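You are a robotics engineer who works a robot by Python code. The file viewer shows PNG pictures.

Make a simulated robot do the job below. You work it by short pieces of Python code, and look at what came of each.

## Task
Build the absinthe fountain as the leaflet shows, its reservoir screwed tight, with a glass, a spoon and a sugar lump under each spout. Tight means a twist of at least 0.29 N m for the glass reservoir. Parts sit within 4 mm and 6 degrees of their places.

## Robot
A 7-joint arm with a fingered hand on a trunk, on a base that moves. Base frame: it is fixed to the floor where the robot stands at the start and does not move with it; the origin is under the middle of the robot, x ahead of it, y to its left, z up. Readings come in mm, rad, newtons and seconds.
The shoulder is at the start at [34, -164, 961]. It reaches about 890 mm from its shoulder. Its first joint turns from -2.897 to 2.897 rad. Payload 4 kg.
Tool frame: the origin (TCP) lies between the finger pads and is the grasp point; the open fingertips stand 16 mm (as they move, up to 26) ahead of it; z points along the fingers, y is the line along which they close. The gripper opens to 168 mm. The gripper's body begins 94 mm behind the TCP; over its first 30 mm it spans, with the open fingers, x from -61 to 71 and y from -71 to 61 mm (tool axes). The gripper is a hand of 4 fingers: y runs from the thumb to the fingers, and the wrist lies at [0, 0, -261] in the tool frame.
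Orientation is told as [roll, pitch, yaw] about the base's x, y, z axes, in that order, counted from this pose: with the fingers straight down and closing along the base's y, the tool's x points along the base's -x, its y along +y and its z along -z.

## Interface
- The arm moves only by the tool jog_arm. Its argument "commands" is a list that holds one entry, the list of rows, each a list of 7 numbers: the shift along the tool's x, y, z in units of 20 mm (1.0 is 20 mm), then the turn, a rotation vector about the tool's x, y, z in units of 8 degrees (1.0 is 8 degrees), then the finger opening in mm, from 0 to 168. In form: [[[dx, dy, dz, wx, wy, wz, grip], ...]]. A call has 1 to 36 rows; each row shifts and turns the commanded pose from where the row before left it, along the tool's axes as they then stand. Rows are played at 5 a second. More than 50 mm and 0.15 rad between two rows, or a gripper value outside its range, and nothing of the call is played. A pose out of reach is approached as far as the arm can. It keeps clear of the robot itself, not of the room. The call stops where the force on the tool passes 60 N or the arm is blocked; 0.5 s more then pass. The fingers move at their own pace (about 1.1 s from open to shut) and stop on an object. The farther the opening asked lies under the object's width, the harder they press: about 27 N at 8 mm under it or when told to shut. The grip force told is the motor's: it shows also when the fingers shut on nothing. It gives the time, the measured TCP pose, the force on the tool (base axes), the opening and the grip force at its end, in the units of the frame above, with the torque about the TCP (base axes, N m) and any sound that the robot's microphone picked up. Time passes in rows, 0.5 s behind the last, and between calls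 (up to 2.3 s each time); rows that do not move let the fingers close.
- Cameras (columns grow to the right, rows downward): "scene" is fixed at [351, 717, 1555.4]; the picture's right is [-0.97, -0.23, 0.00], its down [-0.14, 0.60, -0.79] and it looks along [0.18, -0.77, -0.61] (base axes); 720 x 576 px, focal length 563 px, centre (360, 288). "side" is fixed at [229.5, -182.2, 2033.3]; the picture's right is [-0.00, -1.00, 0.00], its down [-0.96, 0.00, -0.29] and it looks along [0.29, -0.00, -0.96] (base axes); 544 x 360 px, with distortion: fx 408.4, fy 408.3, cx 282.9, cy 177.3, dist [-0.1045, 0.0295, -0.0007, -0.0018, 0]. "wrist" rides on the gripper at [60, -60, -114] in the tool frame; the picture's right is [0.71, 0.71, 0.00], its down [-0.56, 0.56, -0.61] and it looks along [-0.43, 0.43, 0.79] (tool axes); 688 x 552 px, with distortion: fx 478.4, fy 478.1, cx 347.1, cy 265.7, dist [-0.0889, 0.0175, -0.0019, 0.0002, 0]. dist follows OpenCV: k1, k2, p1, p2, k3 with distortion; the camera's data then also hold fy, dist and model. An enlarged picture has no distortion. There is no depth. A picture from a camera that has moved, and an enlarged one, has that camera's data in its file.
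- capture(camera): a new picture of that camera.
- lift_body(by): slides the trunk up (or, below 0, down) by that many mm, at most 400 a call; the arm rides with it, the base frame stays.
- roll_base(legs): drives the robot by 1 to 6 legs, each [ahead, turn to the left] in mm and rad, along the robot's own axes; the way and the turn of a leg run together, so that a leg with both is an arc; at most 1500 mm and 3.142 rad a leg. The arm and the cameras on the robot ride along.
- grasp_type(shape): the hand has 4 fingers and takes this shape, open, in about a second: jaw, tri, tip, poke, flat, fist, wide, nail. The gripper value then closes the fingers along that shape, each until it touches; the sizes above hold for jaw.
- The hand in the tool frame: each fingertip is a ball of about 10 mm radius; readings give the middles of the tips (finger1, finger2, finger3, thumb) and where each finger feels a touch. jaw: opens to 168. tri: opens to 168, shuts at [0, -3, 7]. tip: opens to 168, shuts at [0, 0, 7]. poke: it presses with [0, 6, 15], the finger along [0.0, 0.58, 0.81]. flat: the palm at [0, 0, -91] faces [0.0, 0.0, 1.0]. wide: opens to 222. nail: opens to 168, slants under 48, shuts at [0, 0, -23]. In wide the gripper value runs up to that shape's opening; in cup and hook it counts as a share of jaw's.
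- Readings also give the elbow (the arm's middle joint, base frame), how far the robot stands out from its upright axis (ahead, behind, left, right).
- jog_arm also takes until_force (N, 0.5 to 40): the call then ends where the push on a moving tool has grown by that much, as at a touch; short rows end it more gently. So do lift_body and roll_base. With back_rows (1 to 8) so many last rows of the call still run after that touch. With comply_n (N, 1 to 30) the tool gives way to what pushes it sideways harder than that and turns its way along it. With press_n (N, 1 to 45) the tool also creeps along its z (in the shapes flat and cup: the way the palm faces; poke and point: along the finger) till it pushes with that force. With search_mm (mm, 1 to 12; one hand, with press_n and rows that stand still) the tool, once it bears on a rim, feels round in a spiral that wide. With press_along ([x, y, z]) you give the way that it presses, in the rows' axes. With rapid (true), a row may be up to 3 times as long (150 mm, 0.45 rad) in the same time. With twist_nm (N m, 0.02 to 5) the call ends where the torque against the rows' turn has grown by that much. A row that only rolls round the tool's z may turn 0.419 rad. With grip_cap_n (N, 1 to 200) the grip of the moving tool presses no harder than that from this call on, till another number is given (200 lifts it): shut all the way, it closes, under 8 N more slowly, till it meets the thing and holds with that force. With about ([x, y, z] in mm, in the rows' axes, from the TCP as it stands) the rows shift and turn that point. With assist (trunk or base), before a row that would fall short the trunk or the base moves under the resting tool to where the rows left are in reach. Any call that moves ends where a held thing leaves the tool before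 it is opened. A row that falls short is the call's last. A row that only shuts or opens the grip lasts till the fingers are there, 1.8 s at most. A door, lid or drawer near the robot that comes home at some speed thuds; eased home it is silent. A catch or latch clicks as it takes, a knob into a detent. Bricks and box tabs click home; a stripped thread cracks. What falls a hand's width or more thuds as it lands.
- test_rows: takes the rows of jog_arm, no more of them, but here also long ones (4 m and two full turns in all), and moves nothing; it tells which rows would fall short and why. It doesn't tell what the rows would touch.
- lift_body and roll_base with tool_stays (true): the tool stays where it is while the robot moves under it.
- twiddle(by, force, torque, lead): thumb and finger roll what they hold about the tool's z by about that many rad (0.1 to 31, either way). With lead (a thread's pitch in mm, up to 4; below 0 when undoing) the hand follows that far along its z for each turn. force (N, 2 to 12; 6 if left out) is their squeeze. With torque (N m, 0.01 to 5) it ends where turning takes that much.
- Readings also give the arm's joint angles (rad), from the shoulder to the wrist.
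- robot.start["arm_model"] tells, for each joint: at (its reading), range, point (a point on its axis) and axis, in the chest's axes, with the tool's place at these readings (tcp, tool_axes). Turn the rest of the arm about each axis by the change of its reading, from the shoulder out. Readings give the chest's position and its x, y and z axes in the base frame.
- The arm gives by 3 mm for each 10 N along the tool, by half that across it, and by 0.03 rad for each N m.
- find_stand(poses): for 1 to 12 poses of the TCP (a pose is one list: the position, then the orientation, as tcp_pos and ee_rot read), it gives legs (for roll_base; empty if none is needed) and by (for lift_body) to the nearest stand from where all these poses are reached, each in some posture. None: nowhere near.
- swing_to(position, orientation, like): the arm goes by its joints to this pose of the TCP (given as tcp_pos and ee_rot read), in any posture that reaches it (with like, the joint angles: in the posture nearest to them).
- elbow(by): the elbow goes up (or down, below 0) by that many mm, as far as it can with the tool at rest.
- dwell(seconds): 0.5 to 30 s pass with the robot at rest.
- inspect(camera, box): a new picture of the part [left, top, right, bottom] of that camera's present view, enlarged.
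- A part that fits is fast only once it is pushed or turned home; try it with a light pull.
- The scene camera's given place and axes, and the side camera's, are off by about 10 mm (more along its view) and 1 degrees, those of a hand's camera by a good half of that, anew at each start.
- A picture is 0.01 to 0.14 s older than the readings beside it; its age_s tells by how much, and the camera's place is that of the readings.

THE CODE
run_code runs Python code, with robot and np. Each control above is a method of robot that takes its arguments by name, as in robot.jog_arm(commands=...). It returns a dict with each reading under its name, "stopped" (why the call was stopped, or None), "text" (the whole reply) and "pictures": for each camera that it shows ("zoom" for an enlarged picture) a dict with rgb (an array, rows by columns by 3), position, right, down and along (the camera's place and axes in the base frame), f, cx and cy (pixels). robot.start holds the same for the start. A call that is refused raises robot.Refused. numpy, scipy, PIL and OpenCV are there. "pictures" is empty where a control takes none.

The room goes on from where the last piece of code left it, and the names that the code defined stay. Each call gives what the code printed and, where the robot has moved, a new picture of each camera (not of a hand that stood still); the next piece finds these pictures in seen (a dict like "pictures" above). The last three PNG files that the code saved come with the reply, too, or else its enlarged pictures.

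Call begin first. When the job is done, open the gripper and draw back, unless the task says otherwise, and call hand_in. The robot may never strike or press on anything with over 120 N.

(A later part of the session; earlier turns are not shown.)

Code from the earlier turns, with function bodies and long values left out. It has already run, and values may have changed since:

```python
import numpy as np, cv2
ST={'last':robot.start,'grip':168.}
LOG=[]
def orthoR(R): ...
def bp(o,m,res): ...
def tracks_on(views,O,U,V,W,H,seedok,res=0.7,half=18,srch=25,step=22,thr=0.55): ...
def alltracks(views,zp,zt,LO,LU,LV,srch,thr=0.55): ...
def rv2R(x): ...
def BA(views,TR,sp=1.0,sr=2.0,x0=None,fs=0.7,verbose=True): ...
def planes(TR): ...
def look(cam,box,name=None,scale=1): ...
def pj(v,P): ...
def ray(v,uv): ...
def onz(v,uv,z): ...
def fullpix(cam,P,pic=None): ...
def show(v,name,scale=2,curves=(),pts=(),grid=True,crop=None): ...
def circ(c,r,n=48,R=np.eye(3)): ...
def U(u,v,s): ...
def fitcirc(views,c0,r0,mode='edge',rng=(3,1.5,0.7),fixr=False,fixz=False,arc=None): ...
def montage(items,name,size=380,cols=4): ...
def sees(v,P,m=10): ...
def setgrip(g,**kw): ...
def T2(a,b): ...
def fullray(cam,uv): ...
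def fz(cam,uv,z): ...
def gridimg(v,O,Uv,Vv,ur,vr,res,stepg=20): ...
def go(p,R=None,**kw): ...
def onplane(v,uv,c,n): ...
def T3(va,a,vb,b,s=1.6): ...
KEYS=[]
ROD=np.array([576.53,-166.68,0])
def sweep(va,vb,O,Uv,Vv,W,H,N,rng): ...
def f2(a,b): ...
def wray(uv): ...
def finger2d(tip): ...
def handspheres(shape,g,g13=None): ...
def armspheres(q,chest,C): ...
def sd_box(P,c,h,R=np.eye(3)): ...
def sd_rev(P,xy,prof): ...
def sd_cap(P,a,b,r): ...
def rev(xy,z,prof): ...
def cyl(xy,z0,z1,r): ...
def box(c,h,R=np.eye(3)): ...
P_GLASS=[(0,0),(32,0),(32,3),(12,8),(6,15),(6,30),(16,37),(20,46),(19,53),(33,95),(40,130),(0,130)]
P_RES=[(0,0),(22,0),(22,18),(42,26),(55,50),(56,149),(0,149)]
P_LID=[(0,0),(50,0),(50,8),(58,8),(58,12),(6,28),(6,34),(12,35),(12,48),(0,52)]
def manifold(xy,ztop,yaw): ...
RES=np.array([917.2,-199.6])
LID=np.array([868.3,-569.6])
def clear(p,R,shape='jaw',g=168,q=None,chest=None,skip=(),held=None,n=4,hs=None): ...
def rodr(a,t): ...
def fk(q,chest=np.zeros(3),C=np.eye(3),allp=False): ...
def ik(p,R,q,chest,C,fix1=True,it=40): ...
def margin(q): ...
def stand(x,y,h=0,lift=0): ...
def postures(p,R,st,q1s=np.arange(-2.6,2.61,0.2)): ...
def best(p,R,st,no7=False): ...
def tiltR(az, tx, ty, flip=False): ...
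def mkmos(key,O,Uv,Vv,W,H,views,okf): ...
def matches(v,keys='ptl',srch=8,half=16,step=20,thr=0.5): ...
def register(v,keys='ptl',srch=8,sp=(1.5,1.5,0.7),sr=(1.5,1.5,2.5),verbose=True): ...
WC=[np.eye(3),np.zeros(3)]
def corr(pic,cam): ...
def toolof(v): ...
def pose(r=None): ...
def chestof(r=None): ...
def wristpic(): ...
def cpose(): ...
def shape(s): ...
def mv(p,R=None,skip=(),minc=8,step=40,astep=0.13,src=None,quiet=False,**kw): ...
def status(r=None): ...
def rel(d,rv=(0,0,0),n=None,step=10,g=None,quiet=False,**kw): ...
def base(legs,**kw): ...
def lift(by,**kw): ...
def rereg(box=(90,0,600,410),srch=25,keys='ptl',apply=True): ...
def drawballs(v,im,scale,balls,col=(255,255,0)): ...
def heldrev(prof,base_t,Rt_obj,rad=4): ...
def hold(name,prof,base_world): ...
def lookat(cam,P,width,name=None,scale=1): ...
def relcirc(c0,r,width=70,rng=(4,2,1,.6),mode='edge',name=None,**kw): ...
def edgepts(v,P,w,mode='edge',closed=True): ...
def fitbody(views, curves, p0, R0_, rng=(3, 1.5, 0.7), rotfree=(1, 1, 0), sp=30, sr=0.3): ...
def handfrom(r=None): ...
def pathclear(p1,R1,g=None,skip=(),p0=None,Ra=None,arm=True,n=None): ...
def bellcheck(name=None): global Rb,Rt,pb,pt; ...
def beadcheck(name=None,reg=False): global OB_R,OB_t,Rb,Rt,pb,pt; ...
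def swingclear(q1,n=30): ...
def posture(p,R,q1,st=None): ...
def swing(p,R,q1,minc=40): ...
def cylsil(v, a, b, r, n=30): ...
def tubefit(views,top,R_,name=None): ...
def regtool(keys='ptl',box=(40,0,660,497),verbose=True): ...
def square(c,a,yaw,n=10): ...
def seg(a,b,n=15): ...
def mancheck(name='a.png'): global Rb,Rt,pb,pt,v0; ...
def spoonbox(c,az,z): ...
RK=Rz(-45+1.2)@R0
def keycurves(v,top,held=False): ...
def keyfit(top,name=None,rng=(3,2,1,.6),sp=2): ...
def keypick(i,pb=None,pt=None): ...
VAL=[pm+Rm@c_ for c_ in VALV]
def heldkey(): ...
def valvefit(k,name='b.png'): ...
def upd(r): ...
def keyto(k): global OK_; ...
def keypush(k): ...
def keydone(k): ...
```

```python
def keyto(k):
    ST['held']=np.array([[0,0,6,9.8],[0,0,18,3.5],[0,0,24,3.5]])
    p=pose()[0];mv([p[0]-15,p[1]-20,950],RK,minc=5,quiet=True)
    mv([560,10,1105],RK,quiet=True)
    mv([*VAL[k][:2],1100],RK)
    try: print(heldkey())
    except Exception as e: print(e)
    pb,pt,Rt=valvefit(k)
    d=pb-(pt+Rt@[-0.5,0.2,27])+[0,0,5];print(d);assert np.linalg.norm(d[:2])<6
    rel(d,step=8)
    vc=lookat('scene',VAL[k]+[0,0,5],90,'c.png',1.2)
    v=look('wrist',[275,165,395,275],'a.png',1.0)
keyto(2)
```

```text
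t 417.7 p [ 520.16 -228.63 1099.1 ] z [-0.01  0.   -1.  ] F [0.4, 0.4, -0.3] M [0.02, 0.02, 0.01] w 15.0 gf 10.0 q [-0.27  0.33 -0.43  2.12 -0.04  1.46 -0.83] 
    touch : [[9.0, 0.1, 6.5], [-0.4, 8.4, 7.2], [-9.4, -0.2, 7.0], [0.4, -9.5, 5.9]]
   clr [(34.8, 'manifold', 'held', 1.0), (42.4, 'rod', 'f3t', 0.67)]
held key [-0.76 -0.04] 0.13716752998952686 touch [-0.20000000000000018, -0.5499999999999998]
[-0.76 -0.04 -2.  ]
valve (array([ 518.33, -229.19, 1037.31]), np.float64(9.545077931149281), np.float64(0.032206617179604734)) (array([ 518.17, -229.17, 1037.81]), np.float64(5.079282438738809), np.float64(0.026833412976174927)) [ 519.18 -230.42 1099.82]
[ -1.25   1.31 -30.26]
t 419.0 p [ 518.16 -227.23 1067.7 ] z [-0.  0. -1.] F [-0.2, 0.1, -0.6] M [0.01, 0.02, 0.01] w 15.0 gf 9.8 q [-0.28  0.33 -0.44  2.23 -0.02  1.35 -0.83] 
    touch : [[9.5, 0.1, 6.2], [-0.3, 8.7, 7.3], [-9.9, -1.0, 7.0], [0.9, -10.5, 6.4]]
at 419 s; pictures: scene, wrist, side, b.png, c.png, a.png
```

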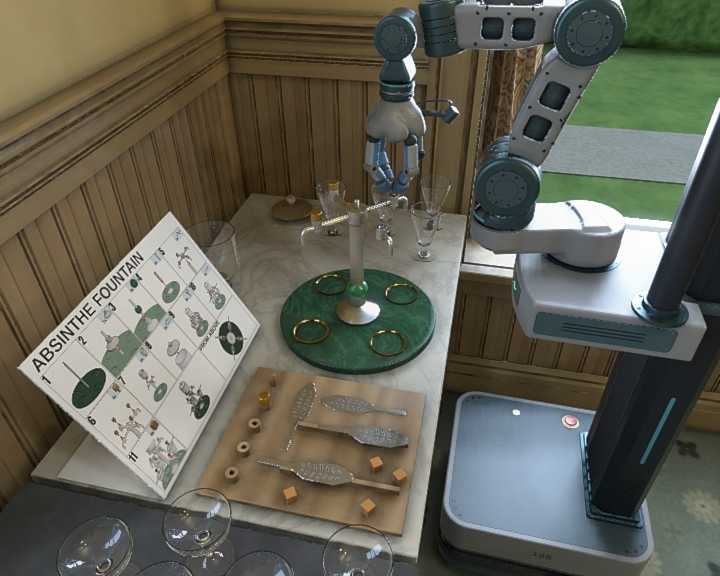

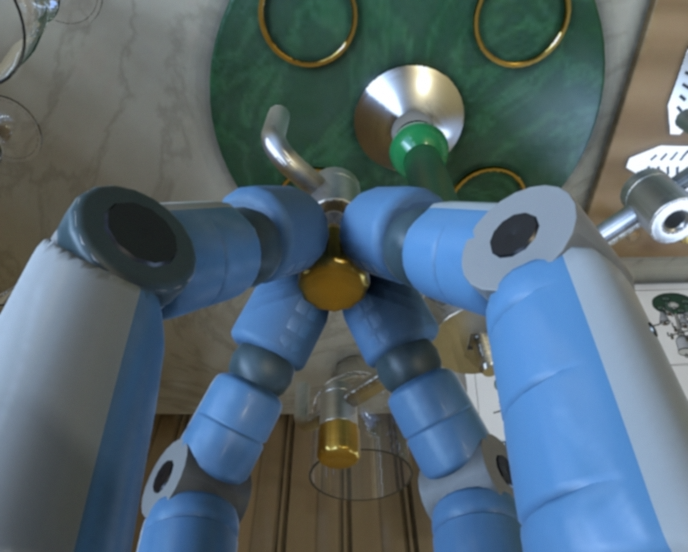

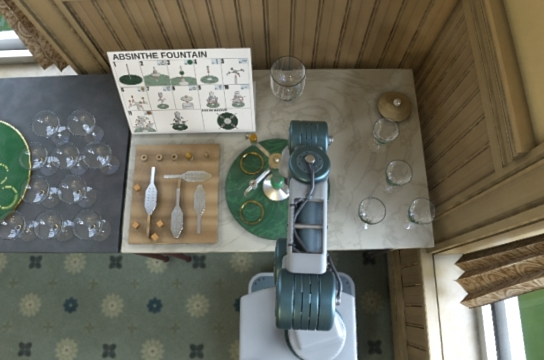

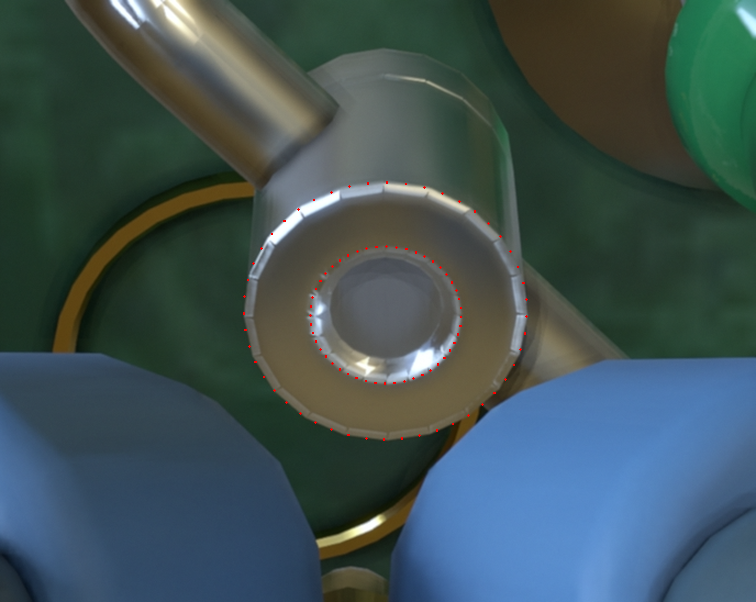

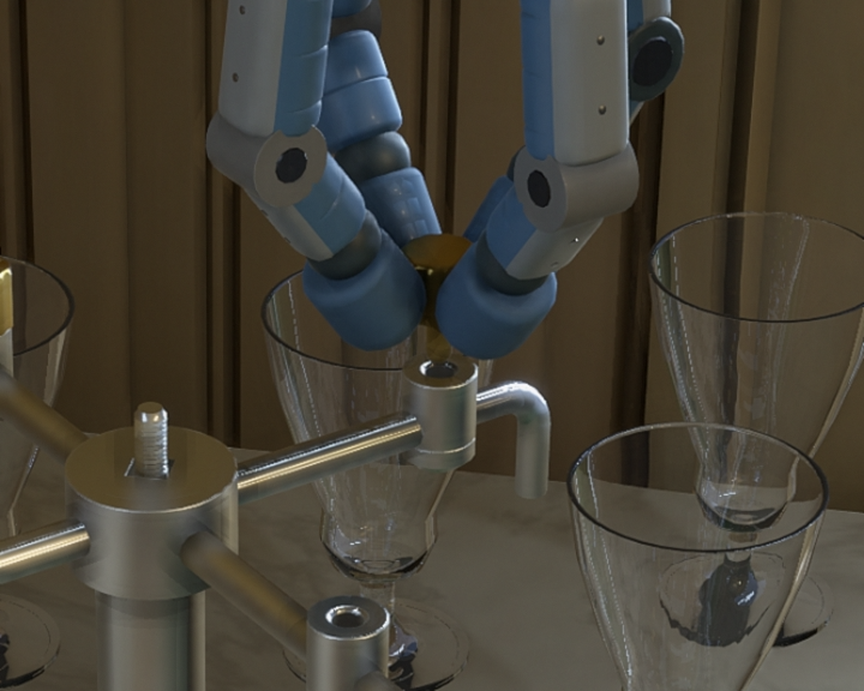

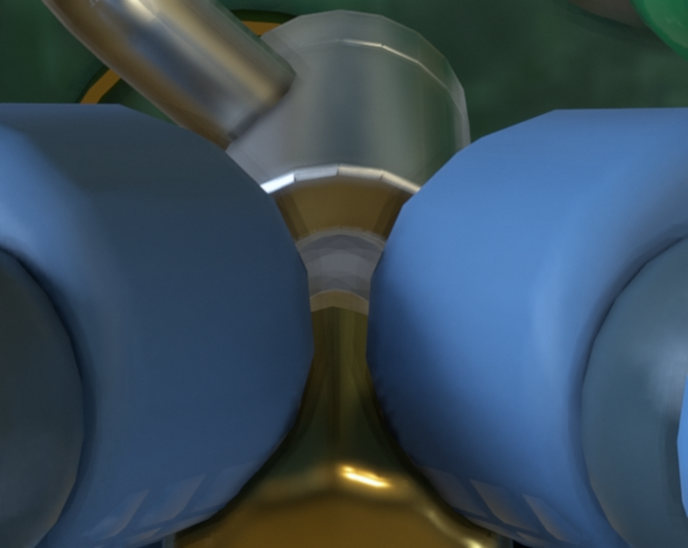

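```python
ok=keypush(2);print(ok,LOG[-3:])
vc=lookat('scene',VAL[2]+[0,0,5],90,'c.png',1.2)
```

```text
t 422.3 p [ 519.16 -228.43 1051.3 ] z [-0.  0. -1.] F [0.0, 0.6, -1.1] M [-0.01, -0.02, -0.01] w 14.9 gf 9.9 q [-0.28  0.32 -0.43  2.28 -0.01  1.29 -0.83] 
    touch : [[9.2, -0.1, 6.0], [0.0, 8.8, 6.4], [-10.7, 0.0, 7.0], [0.2, -9.7, 6.7]]
t 423.7 p [ 518.76 -227.63 1049.7 ] z [-0.  0. -1.] F [-0.8, -1.2, 0.5] M [0.02, -0.02, 0.04] w 14.9 gf 9.8 q [-0.28  0.32 -0.43  2.29 -0.01  1.28 -0.83] 
    touch : [[8.3, -0.1, 5.7], [0.1, 9.4, 6.4], [-9.5, -0.5, 6.8], [0.9, -10.1, 7.2]]
t 425.3 p [ 519.66 -228.13 1047.  ] z [-0.  0. -1.] F [-0.3, 0.0, 1.5] M [0.02, 0.03, -0.01] w 14.9 gf 9.8 q [-0.28  0.32 -0.43  2.29 -0.01  1.27 -0.83] 
    touch : [[9.0, 0.7, 5.9], [-0.2, 9.0, 7.6], [-9.7, -0.3, 6.9], [-0.2, -10.0, 6.7]]
  HEARD snap at 426.8
t 426.8 p [ 518.46 -228.93 1045.2 ] z [ 0.  0. -1.] F [-3.5, -2.9, 4.8] M [-0.02, -0.06, 0.02] w 15.4 gf 10.0 q [-0.28  0.32 -0.43  2.3  -0.01  1.26 -0.83] 
    touch : [[9.3, -0.2, 6.5], [0.0, 9.1, 6.3], [-9.7, -0.6, 7.6], [0.0, -10.2, 5.9]]
True [(396.2, 'snap'), (426.8, 'snap')]
at 427 s; pictures: scene, wrist, side, c.png
```

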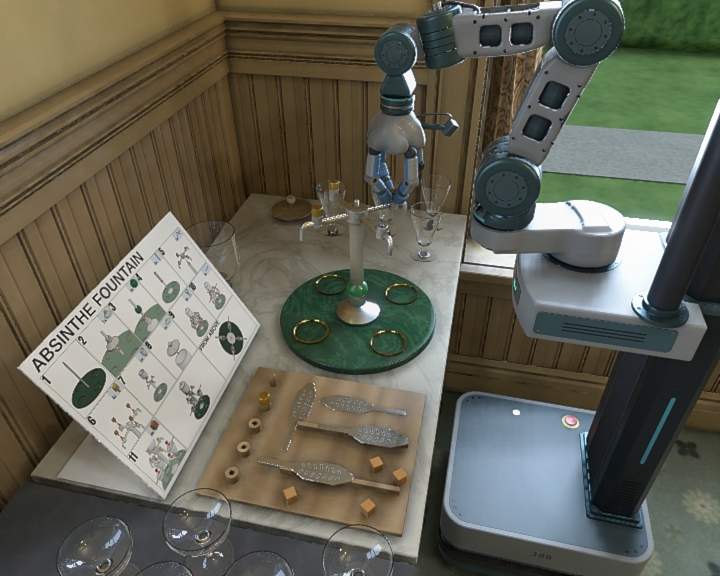

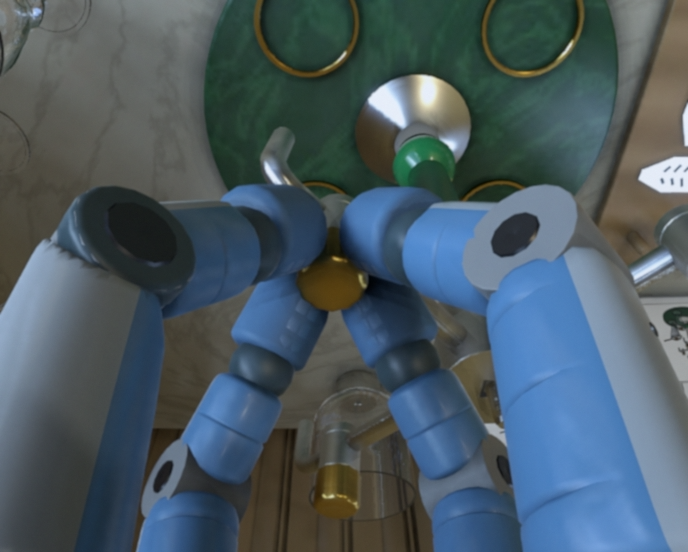

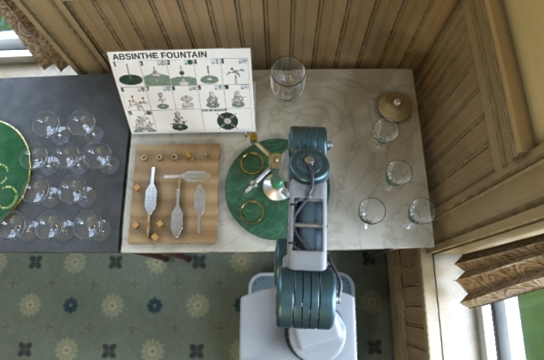

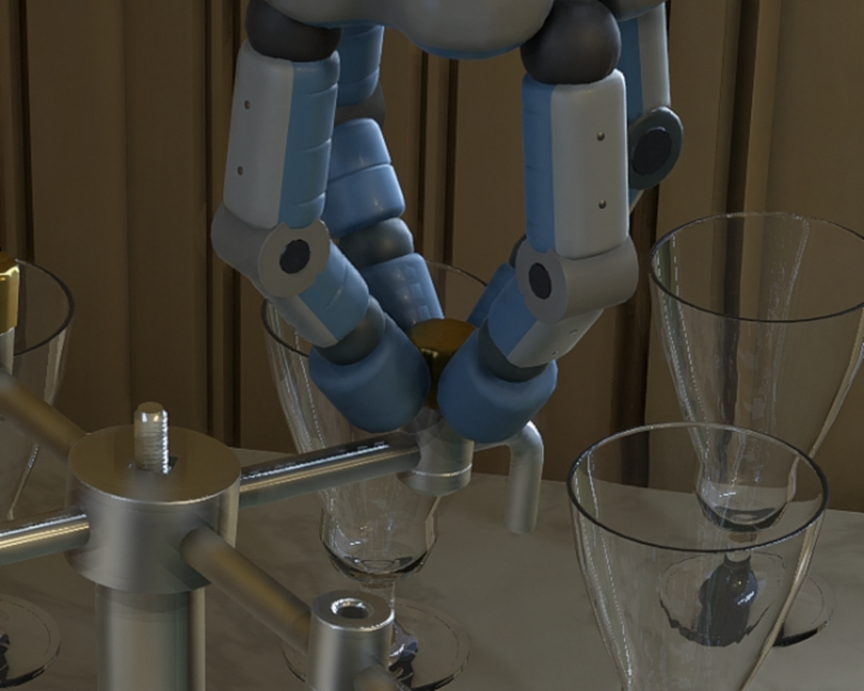

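```python
rel([0,0,2.5],n=2);keydone(2)
mv([560,10,1105],RK,quiet=True)
mv([660,100,950],RK,quiet=True)
mv([*KEYS[3][:2],850],RK)
keypick(3)
keyto(1)
```

```text
t 427.8 p [ 518.36 -228.73 1046.3 ] z [ 0.  0. -1.] F [-1.7, -2.6, 2.4] M [0.02, 0.02, -0.01] w 15.5 gf 10.5 q [-0.27  0.32 -0.43  2.3  -0.01  1.27 -0.83] 
    touch : [[9.3, -0.6, 6.5], [-0.3, 9.2, 7.3], [-9.6, -0.4, 7.2], [0.3, -9.8, 6.4]]
t 435.8 p [674.88 120.47 849.1 ] z [ 0.    0.01 -1.  ] F [0.4, 0.1, -0.7] M [0.01, -0.02, -0.01] w 37.9 gf 0.0 q [-0.69  0.08  0.9   1.26 -0.01  0.98 -0.18] 
   clr [(33.6, 'key3', 'f2t', 1.0), (40.2, 'peg', 'f3t', 1.0)]
key [674.25 119.27 806.64] [673.15 121.07 848.63] 0.14949217759117694
key [675.39 120.34 804.87] [674.91 121.32 801.96] 0.1333984044717079
t 440.6 p [675.58 120.87 802.1 ] z [ 0.    0.01 -1.  ] F [0.09, -0.11, 0.24] M [-0.02, 0.02, 0.01] w 13.3 gf 6.5 q [-0.68  0.08  1.    1.25 -0.01  0.89 -0.19] 
    touch : [[7.9, -0.4, 6.5], [0.3, 10.7, 7.7], [-10.8, -0.5, 6.9], [-0.8, -8.0, 7.0]]
t 442.7 p [675.68 119.97 826.4 ] z [ 0.    0.01 -1.  ] F [0.6, 0.3, -0.5] M [0.0, 0.0, -0.03] w 12.9 gf 6.9 q [-0.68  0.07  0.94  1.26 -0.01  0.93 -0.19] 
    touch : [[8.2, -0.2, 6.9], [0.4, 10.3, 6.9], [-11.2, 0.1, 8.3], [0.5, -8.0, 7.4]]
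t 447.5 p [ 514.54 -110.43 1100.5 ] z [-0.   -0.01 -1.  ] F [1.2, 0.0, -0.1] M [0.04, 0.02, -0.03] w 12.3 gf 9.7 q [-0.56  0.26 -0.34  2.04  0.04  1.45 -0.53] 
    touch : [[7.9, -0.2, 5.8], [0.7, 11.1, 6.7], [-11.3, 0.1, 7.2], [0.0, -8.0, 6.2]]
   clr [(34.8, 'manifold', 'held', 1.0), (63.1, 'rod', 'f3t', 1.0)]
held key [-0.33  0.97] 0.08814322858632423 touch [-1.7000000000000002, 1.5499999999999998]
[-0.33  0.97 -2.  ]
valve (array([ 515.56, -108.21, 1036.91]), np.float64(9.50353029776648), np.float64(0.043136646422649756)) (array([ 515.41, -108.16, 1037.41]), np.float64(5.041508174384627), np.float64(0.02125341323739148)) [ 513.49 -110.55 1100.51]
[  1.64   2.71 -31.35]
t 448.8 p [ 516.14 -107.13 1068.8 ] z [-0.   -0.01 -1.  ] F [-0.3, -0.6, 0.3] M [-0.04, -0.05, -0.04] w 12.3 gf 10.4 q [-0.57  0.26 -0.32  2.13  0.03  1.34 -0.52] 
    touch : [[8.1, -0.2, 5.8], [0.4, 11.9, 7.0], [-10.3, -0.3, 7.5], [0.0, -8.7, 6.6]]
at 449 s; pictures: scene, wrist, side, b.png, c.png, a.png
```

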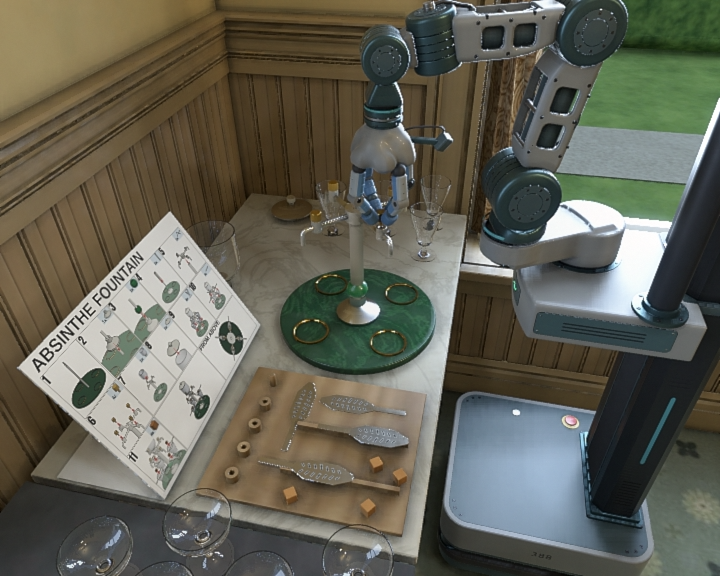

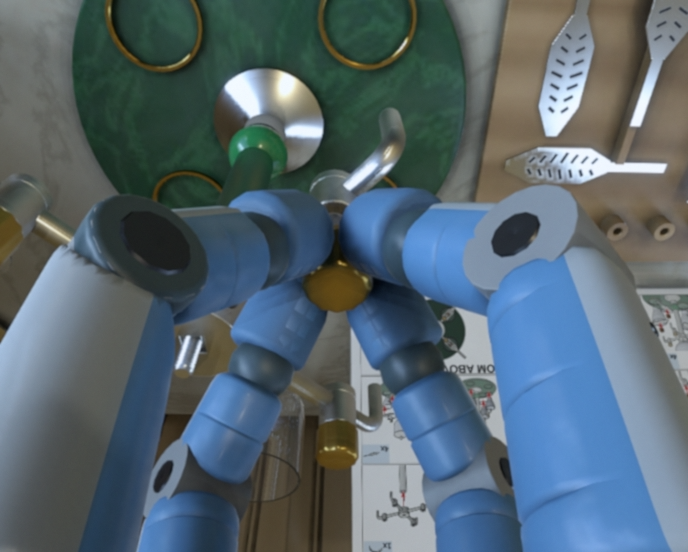

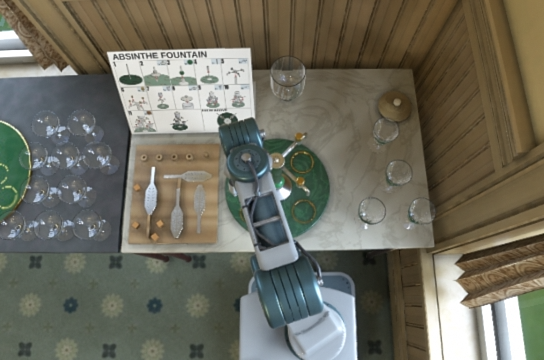

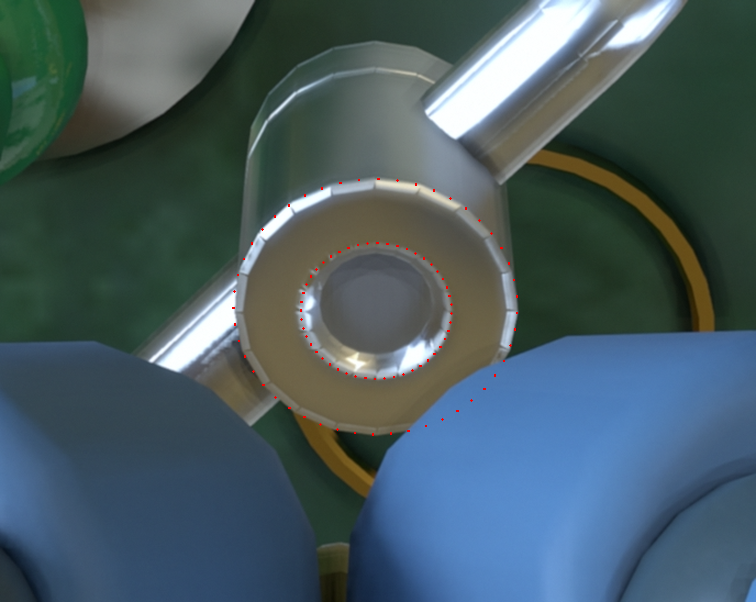

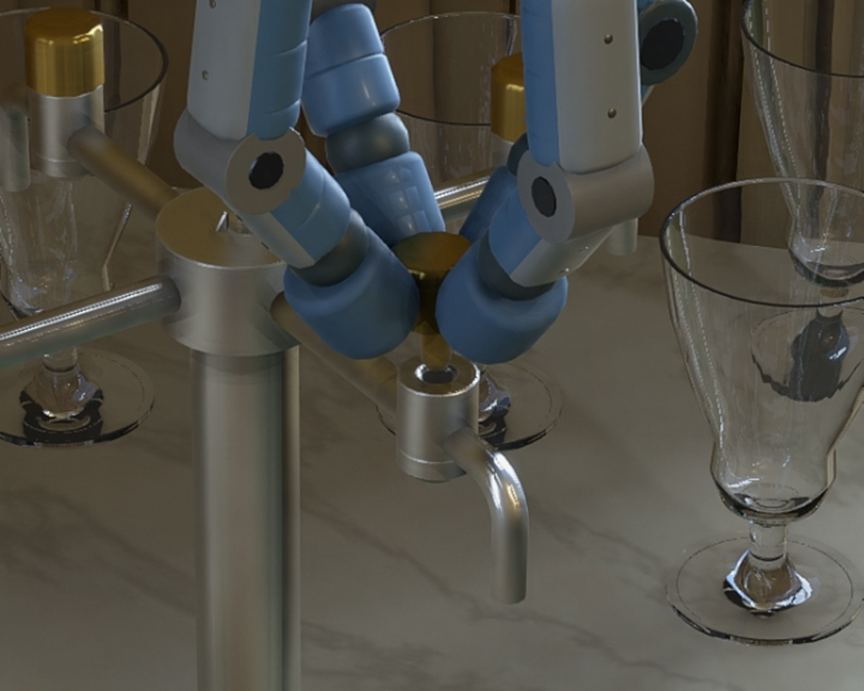

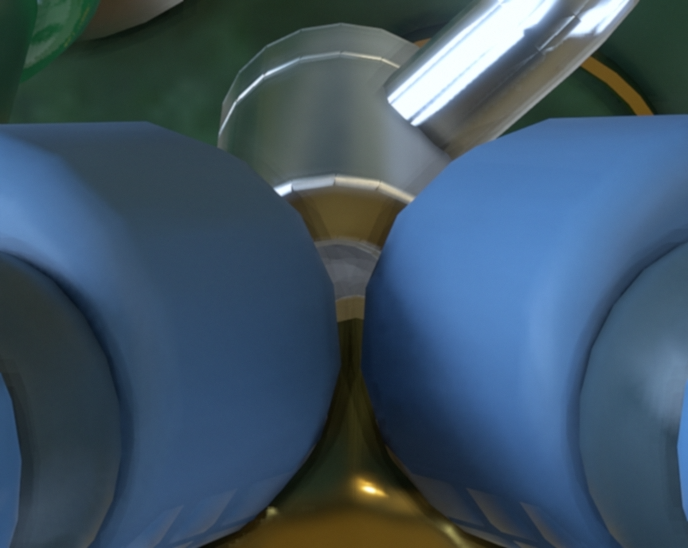

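```python
rel(RK@[0.3,-1.0,0],n=1)
ok=keypush(1);print(ok,LOG[-3:])
vc=lookat('scene',VAL[1]+[0,0,5],90,'c.png',1.2)
```

```text
t 449.6 p [ 516.24 -107.03 1068.9 ] z [-0.   -0.01 -1.  ] F [-1.1, -1.0, -0.4] M [0.02, 0.0, 0.02] w 12.3 gf 10.4 q [-0.57  0.26 -0.32  2.13  0.02  1.34 -0.52] 
    touch : [[8.8, -0.3, 5.7], [-0.7, 10.9, 7.4], [-11.1, 0.1, 7.1], [-0.6, -7.9, 7.4]]
t 453.1 p [ 515.84 -106.83 1053.5 ] z [-0.   -0.01 -1.  ] F [-1.0, 0.7, 0.2] M [0.02, 0.01, 0.0] w 12.9 gf 6.9 q [-0.57  0.26 -0.31  2.18  0.02  1.28 -0.51] 
    touch : [[9.2, 0.0, 5.5], [0.1, 11.0, 7.4], [-10.9, 0.6, 7.9], [1.1, -8.0, 6.6]]
t 454.7 p [ 516.94 -107.13 1050.6 ] z [-0.   -0.01 -1.  ] F [0.8, -0.5, 1.2] M [0.0, -0.05, -0.01] w 12.5 gf 7.1 q [-0.57  0.26 -0.31  2.19  0.02  1.27 -0.51] 
    touch : [[8.9, 0.3, 6.3], [0.2, 11.7, 7.2], [-11.0, 0.6, 7.4], [-0.3, -7.6, 7.4]]
t 456.2 p [ 515.94 -107.13 1048.2 ] z [-0.   -0.01 -1.  ] F [-0.6, 0.7, 1.3] M [-0.02, -0.01, -0.01] w 12.7 gf 6.6 q [-0.57  0.26 -0.31  2.2   0.02  1.26 -0.51] 
    touch : [[9.1, -0.1, 5.4], [0.4, 11.1, 6.9], [-10.7, 0.5, 6.7], [0.0, -8.1, 6.9]]
  HEARD snap at 457.8
t 457.8 p [ 514.14 -106.83 1046.2 ] z [-0.   -0.01 -1.  ] F [-1.6, 0.8, 3.2] M [-0.05, -0.05, 0.0] w 12.7 gf 9.8 q [-0.57  0.26 -0.31  2.2   0.02  1.25 -0.51] 
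    touch : [[9.1, 0.0, 6.1], [-0.1, 10.6, 7.6], [-9.9, -0.6, 7.3], [0.4, -7.6, 7.3]]
True [(396.2, 'snap'), (426.8, 'snap'), (457.8, 'snap')]
at 458 s; pictures: scene, wrist, side, c.png
```

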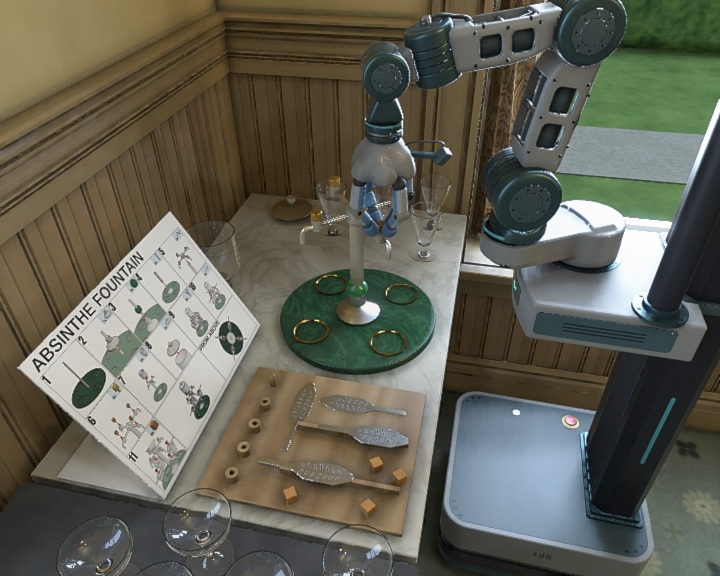

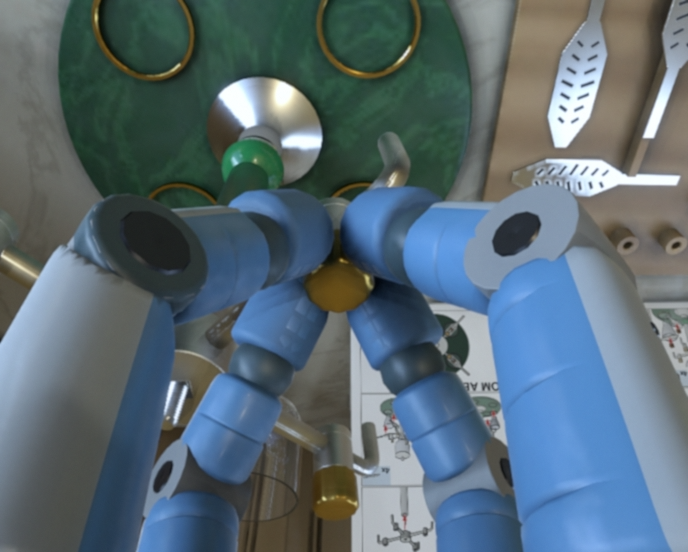

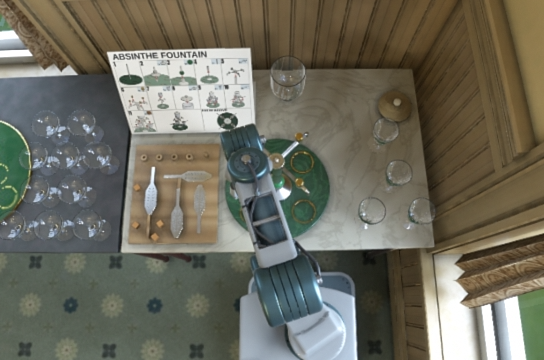

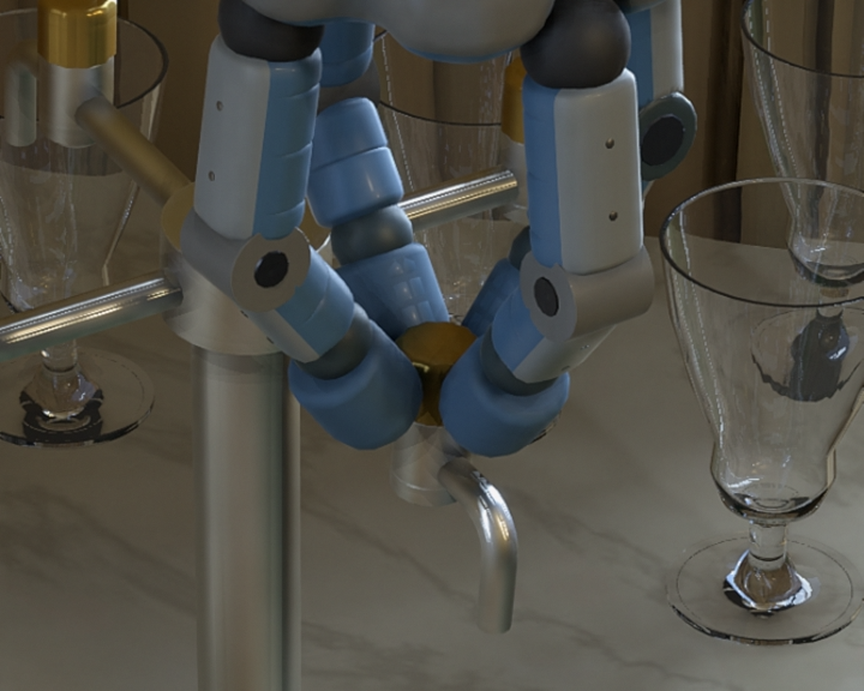

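```python
rel([0,0,2.5],n=2);keydone(1)
mv([700,-170,1130],RK)
vc=lookat('scene',[*ROD[:2],1030],250,'c.png',1.4)
vs=lookat('scene',[*RES[:2],840],260,'b.png',1.4)
print(P_RES,P_LID,P_GLASS,RES,LID)
```

```text
t 458.7 p [ 514.74 -107.53 1046.7 ] z [-0.   -0.01 -1.  ] F [-1.5, 2.1, 2.4] M [0.0, -0.07, 0.01] w 12.4 gf 9.9 q [-0.57  0.26 -0.31  2.2   0.02  1.25 -0.51] 
    touch : [[8.6, 0.1, 6.0], [-0.4, 11.0, 6.6], [-10.8, -0.1, 6.9], [0.3, -8.0, 6.9]]
t 464.1 p [ 700.4  -170.55 1129.7 ] z [-0.    0.01 -1.  ] F [0.4, 0.0, -0.4] M [-0.03, 0.04, 0.0] w 37.5 gf 0.0 q [-0.15 -0.07  0.29  1.25  0.21  1.61 -0.8 ] 
   clr [(31.8, 'vkey1', 'f1t', 0.06), (41.0, 'rod', 'f3t', 0.24)]
[(0, 0), (22, 0), (22, 18), (42, 26), (55, 50), (56, 149), (0, 149)] [(0, 0), (50, 0), (50, 8), (58, 8), (58, 12), (6, 28), (6, 34), (12, 35), (12, 48), (0, 52)] [(0, 0), (32, 0), (32, 3), (12, 8), (6, 15), (6, 30), (16, 37), (20, 46), (19, 53), (33, 95), (40, 130), (0, 130)] [ 917.2 -199.6] [ 868.3 -569.6]
at 464 s; pictures: scene, wrist, side, c.png, b.png
```

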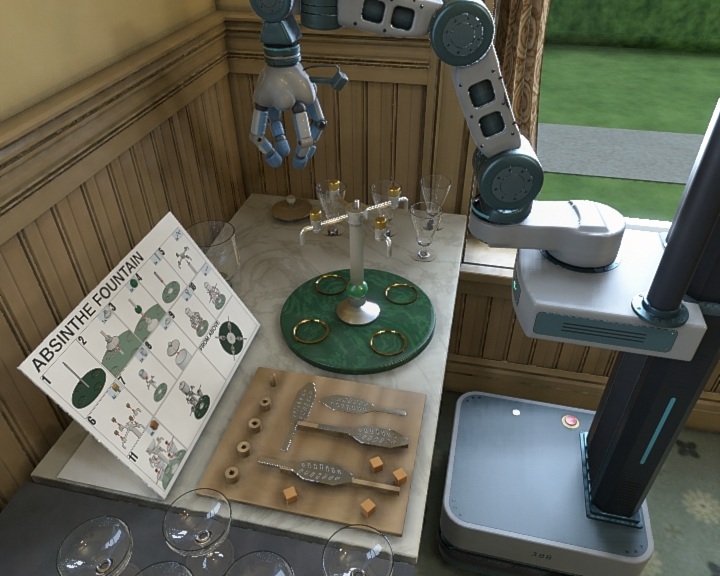

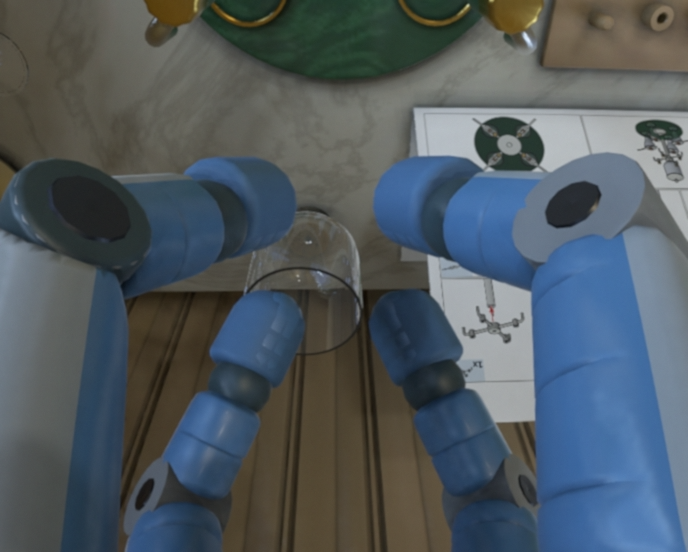

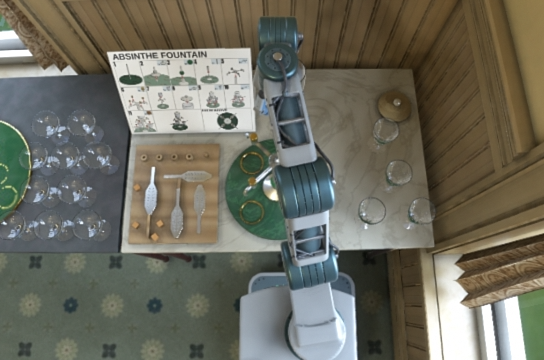

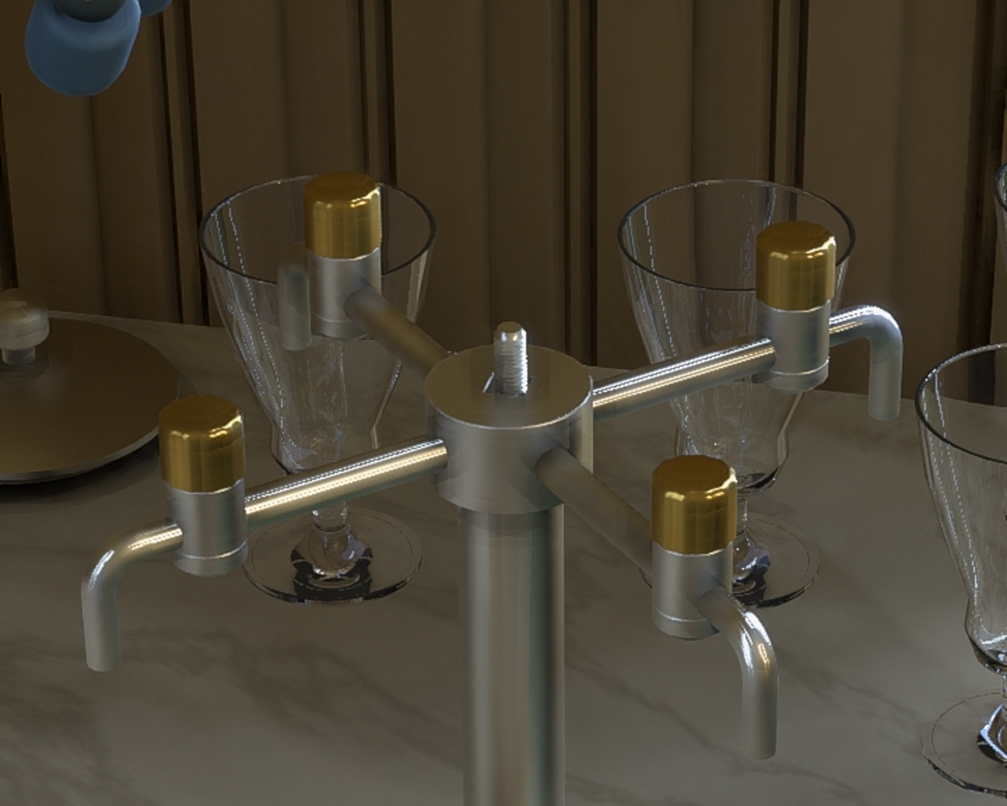

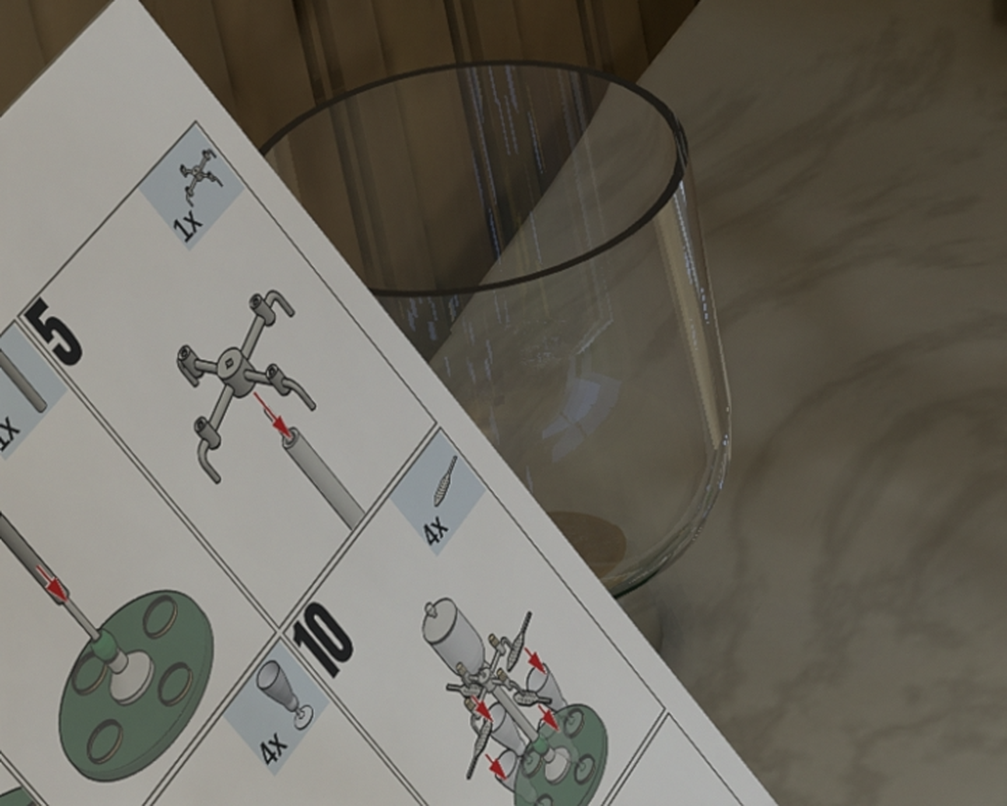

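```python
am=robot.start['arm_model'];print(am if not isinstance(am,dict) else {k:am[k] for k in am})
print(ST['last']['trunk travel left (down, up)'])
for bx in (150,180):
  for lf in (63,30,0):
    st=stand(bx,-267,0,lf)
    for nm,p in (('res',[*RES,865]),('resup',[*RES,930]),('screw',[*ROD[:2],1135]),('over',[*ROD[:2],1170])):
        q,m=best(np.array(p,float),RK,st,True);print(bx,lf,nm,q,m, None if q is None else clear(np.array(p,float),RK,g=130,q=q,chest=st,skip=('res',),n=2))
```

```text
{'at': [1.72508, -0.91019, -0.25482, 1.54287, -0.00367, 1.85337, -2.38185], 'range': [[-2.86234, 2.86234], [-2.35619, 2.35619], [-1.46608, 2.05949], [0.03491, 2.56563], [-1.46608, 1.46608], [-2.00713, 2.00713], [-3.00197, 3.00197]], 'point': [[60.0, 0.1, -159.7], [34.5, -164.0, -79.7], [34.5, -164.0, 0.1], [13.1, -141.2, 262.9], [145.5, -281.7, 356.5], [195.1, -333.8, 377.4], [195.0, -333.9, 307.4]], 'axis': [[0.0, -0.0001, -1.0], [0.0, -0.0001, -1.0], [0.7276, 0.686, -0.0001], [0.7276, 0.686, -0.0001], [0.1913, -0.203, -0.9603], [0.7252, 0.6886, -0.0011], [-0.0007, -0.0009, -1.0]], 'slides': [False, False, False, False, False, False, False], 'tcp': [194.9, -334.0, 116.6], 'tool_axes': [[-1.0, 0.0002, 0.0007], [0.0002, 1.0, -0.0009], [-0.0007, -0.0009, -1.0]]}
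[-588.0, 2.0]
150 63 res [ 0.   -0.12  1.22  0.6  -0.    1.33 -0.68] 0.56 [(33.7, 'vkey2', 'upper'), (34.5, 'leaflet', 'f1p')]
150 63 resup [ 0.   -0.12  1.21  0.4  -0.    1.54 -0.68] 0.36 [(35.1, 'vkey2', 'upper'), (38.8, 'leaflet', 'f1t')]
150 63 screw [-1.    1.14 -0.17  1.77 -0.    1.54 -0.95] 0.47 [(64.0, 'vkey0', 'f2t'), (64.0, 'vkey1', 'f1t')]
150 63 over [-1.    1.14 -0.15  1.62  0.    1.66 -0.95] 0.34 [(99.0, 'vkey0', 'f2t'), (99.0, 'vkey1', 'f1t')]
150 30 res [ 0.   -0.12  1.19  0.54 -0.    1.41 -0.68] 0.51 [(9.0, 'vkey2', 'upper'), (22.3, 'manifold', 'upper')]
150 30 resup None -1 None
150 30 screw [-1.    1.14 -0.15  1.63  0.    1.66 -0.95] 0.35 [(64.0, 'vkey0', 'f2t'), (64.0, 'vkey1', 'f1t')]
150 30 over [ 0.4  -1.06 -0.15  1.51  0.    1.78 -0.15] 0.23 [(73.0, 'glass2', 'link1'), (99.0, 'vkey0', 'f2t')]
150 0 res [ 0.   -0.12  1.2   0.41 -0.    1.53 -0.68] 0.38 [(-21.2, 'vkey2', 'upper'), (-9.3, 'vkey3', 'elbow')]
150 0 resup None -1 None
150 0 screw [ 0.4  -1.06 -0.15  1.53  0.    1.76 -0.15] 0.24 [(62.4, 'glass2', 'link1'), (64.0, 'vkey0', 'f2t')]
150 0 over [-0.8   0.88 -0.17  1.42  0.    1.89 -0.88] 0.11 [(99.0, 'vkey0', 'f2t'), (99.0, 'vkey1', 'f1t')]
180 63 res [ 0.   -0.13  1.01  1.   -0.    1.13 -0.68] 0.87 [(31.0, 'manifold', 'link1'), (34.5, 'leaflet', 'f1p')]
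180 63 resup [ 0.   -0.13  0.92  0.93 -0.    1.29 -0.68] 0.71 [(31.0, 'manifold', 'link1'), (38.8, 'leaflet', 'f1t')]
180 63 screw [-1.2   1.4  -0.16  1.76 -0.    1.54 -1.  ] 0.47 [(64.0, 'vkey0', 'f2t'), (64.0, 'vkey1', 'f1t')]
180 63 over [-1.2   1.39 -0.14  1.62  0.    1.66 -1.  ] 0.34 [(99.0, 'vkey0', 'f2t'), (99.0, 'vkey1', 'f1t')]
180 30 res [ 0.   -0.13  0.95  0.98 -0.    1.21 -0.68] 0.8 [(21.7, 'vkey2', 'upper'), (34.5, 'leaflet', 'f1p')]
180 30 resup [ 0.   -0.13  0.9   0.86 -0.    1.39 -0.67] 0.62 [(27.5, 'vkey2', 'upper'), (38.7, 'manifold', 'upper')]
180 30 screw [-1.2   1.39 -0.14  1.63  0.    1.66 -1.  ] 0.35 [(64.0, 'vkey0', 'f2t'), (64.0, 'vkey1', 'f1t')]
180 30 over [ 0.6  -1.37 -0.12  1.48  0.    1.78 -0.04] 0.23 [(47.3, 'glass2', 'link1'), (99.0, 'vkey0', 'f2t')]
180 0 res [ 0.   -0.13  0.92  0.93 -0.    1.29 -0.68] 0.72 [(-2.2, 'vkey2', 'upper'), (12.5, 'manifold', 'upper')]
180 0 resup [ 0.   -0.13  0.9   0.75 -0.    1.49 -0.67] 0.51 [(0.2, 'vkey2', 'upper'), (14.9, 'manifold', 'upper')]
180 0 screw [ 0.6  -1.37 -0.12  1.5   0.    1.76 -0.04] 0.24 [(33.8, 'glass2', 'link1'), (64.0, 'vkey0', 'f2t')]
180 0 over [-1.    1.16 -0.18  1.42  0.    1.89 -0.97] 0.11 [(96.0, 'manifold', 'shoulder'), (99.0, 'vkey0', 'f2t')]
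at 464 s; pictures: none, as the robot has not moved
```

```python
setgrip(150)
swing([745,-200,1050],RK,0.0,minc=25)
base([[80,0]]);status()
print(clear(*pose(),q=np.array(ST['last']['joint angles']),hs=handfrom()))
v=rereg(box=(40,0,660,497))
v1=lookat('wrist',[*RES,860],260,'a.png',1.3)
vs=lookat('side',[*ROD[:2],1030],300,'b.png',1.5)
```

```text
swing [ 0.   -0.15  0.44  1.3  -0.    1.39 -0.65] [(26.1, 'manifold', 'tht', 1.0), (28.6, 'vkey3', 'tht', 0.62), (29.7, 'vkey0', 'f1t', 0.62)]
t 466.3 p [ 745.48 -200.37 1050.1 ] z [-0. -0. -1.] F [-0.7, -0.5, -0.1] M [0.02, -0.01, 0.0] w 149.1 gf 0.0 q [ 0.   -0.15  0.45  1.29  0.01  1.4  -0.66] 
base [171.0, -268.9, 0.008] None [732.0, 263.0, 267.0, 267.0]
t 467.8 p [ 825.38 -198.33 1050.  ] z [ 0.  0. -1.] F [-0.3, 0.3, -0.2] M [0.03, -0.01, 0.0] w 149.1 gf 0.0 q [ 0.   -0.15  0.45  1.3   0.01  1.4  -0.66] 
[(41.5, 'manifold', 'link1'), (48.9, 'leaflet', 'f2t'), (66.4, 'vkey2', 'shoulder'), (112.0, 'vkey0', 'f1t')]
reg [ 0.68  1.79 -0.64 -0.75  0.14 -0.4 ] {'t': (52, 67), 'l': (8, 10)} med 0.22
WC yaw mrad -1.0 shift at rod [-0.33  1.61  0.  ]
at 468 s; pictures: scene, wrist, side, a.png, b.png
```

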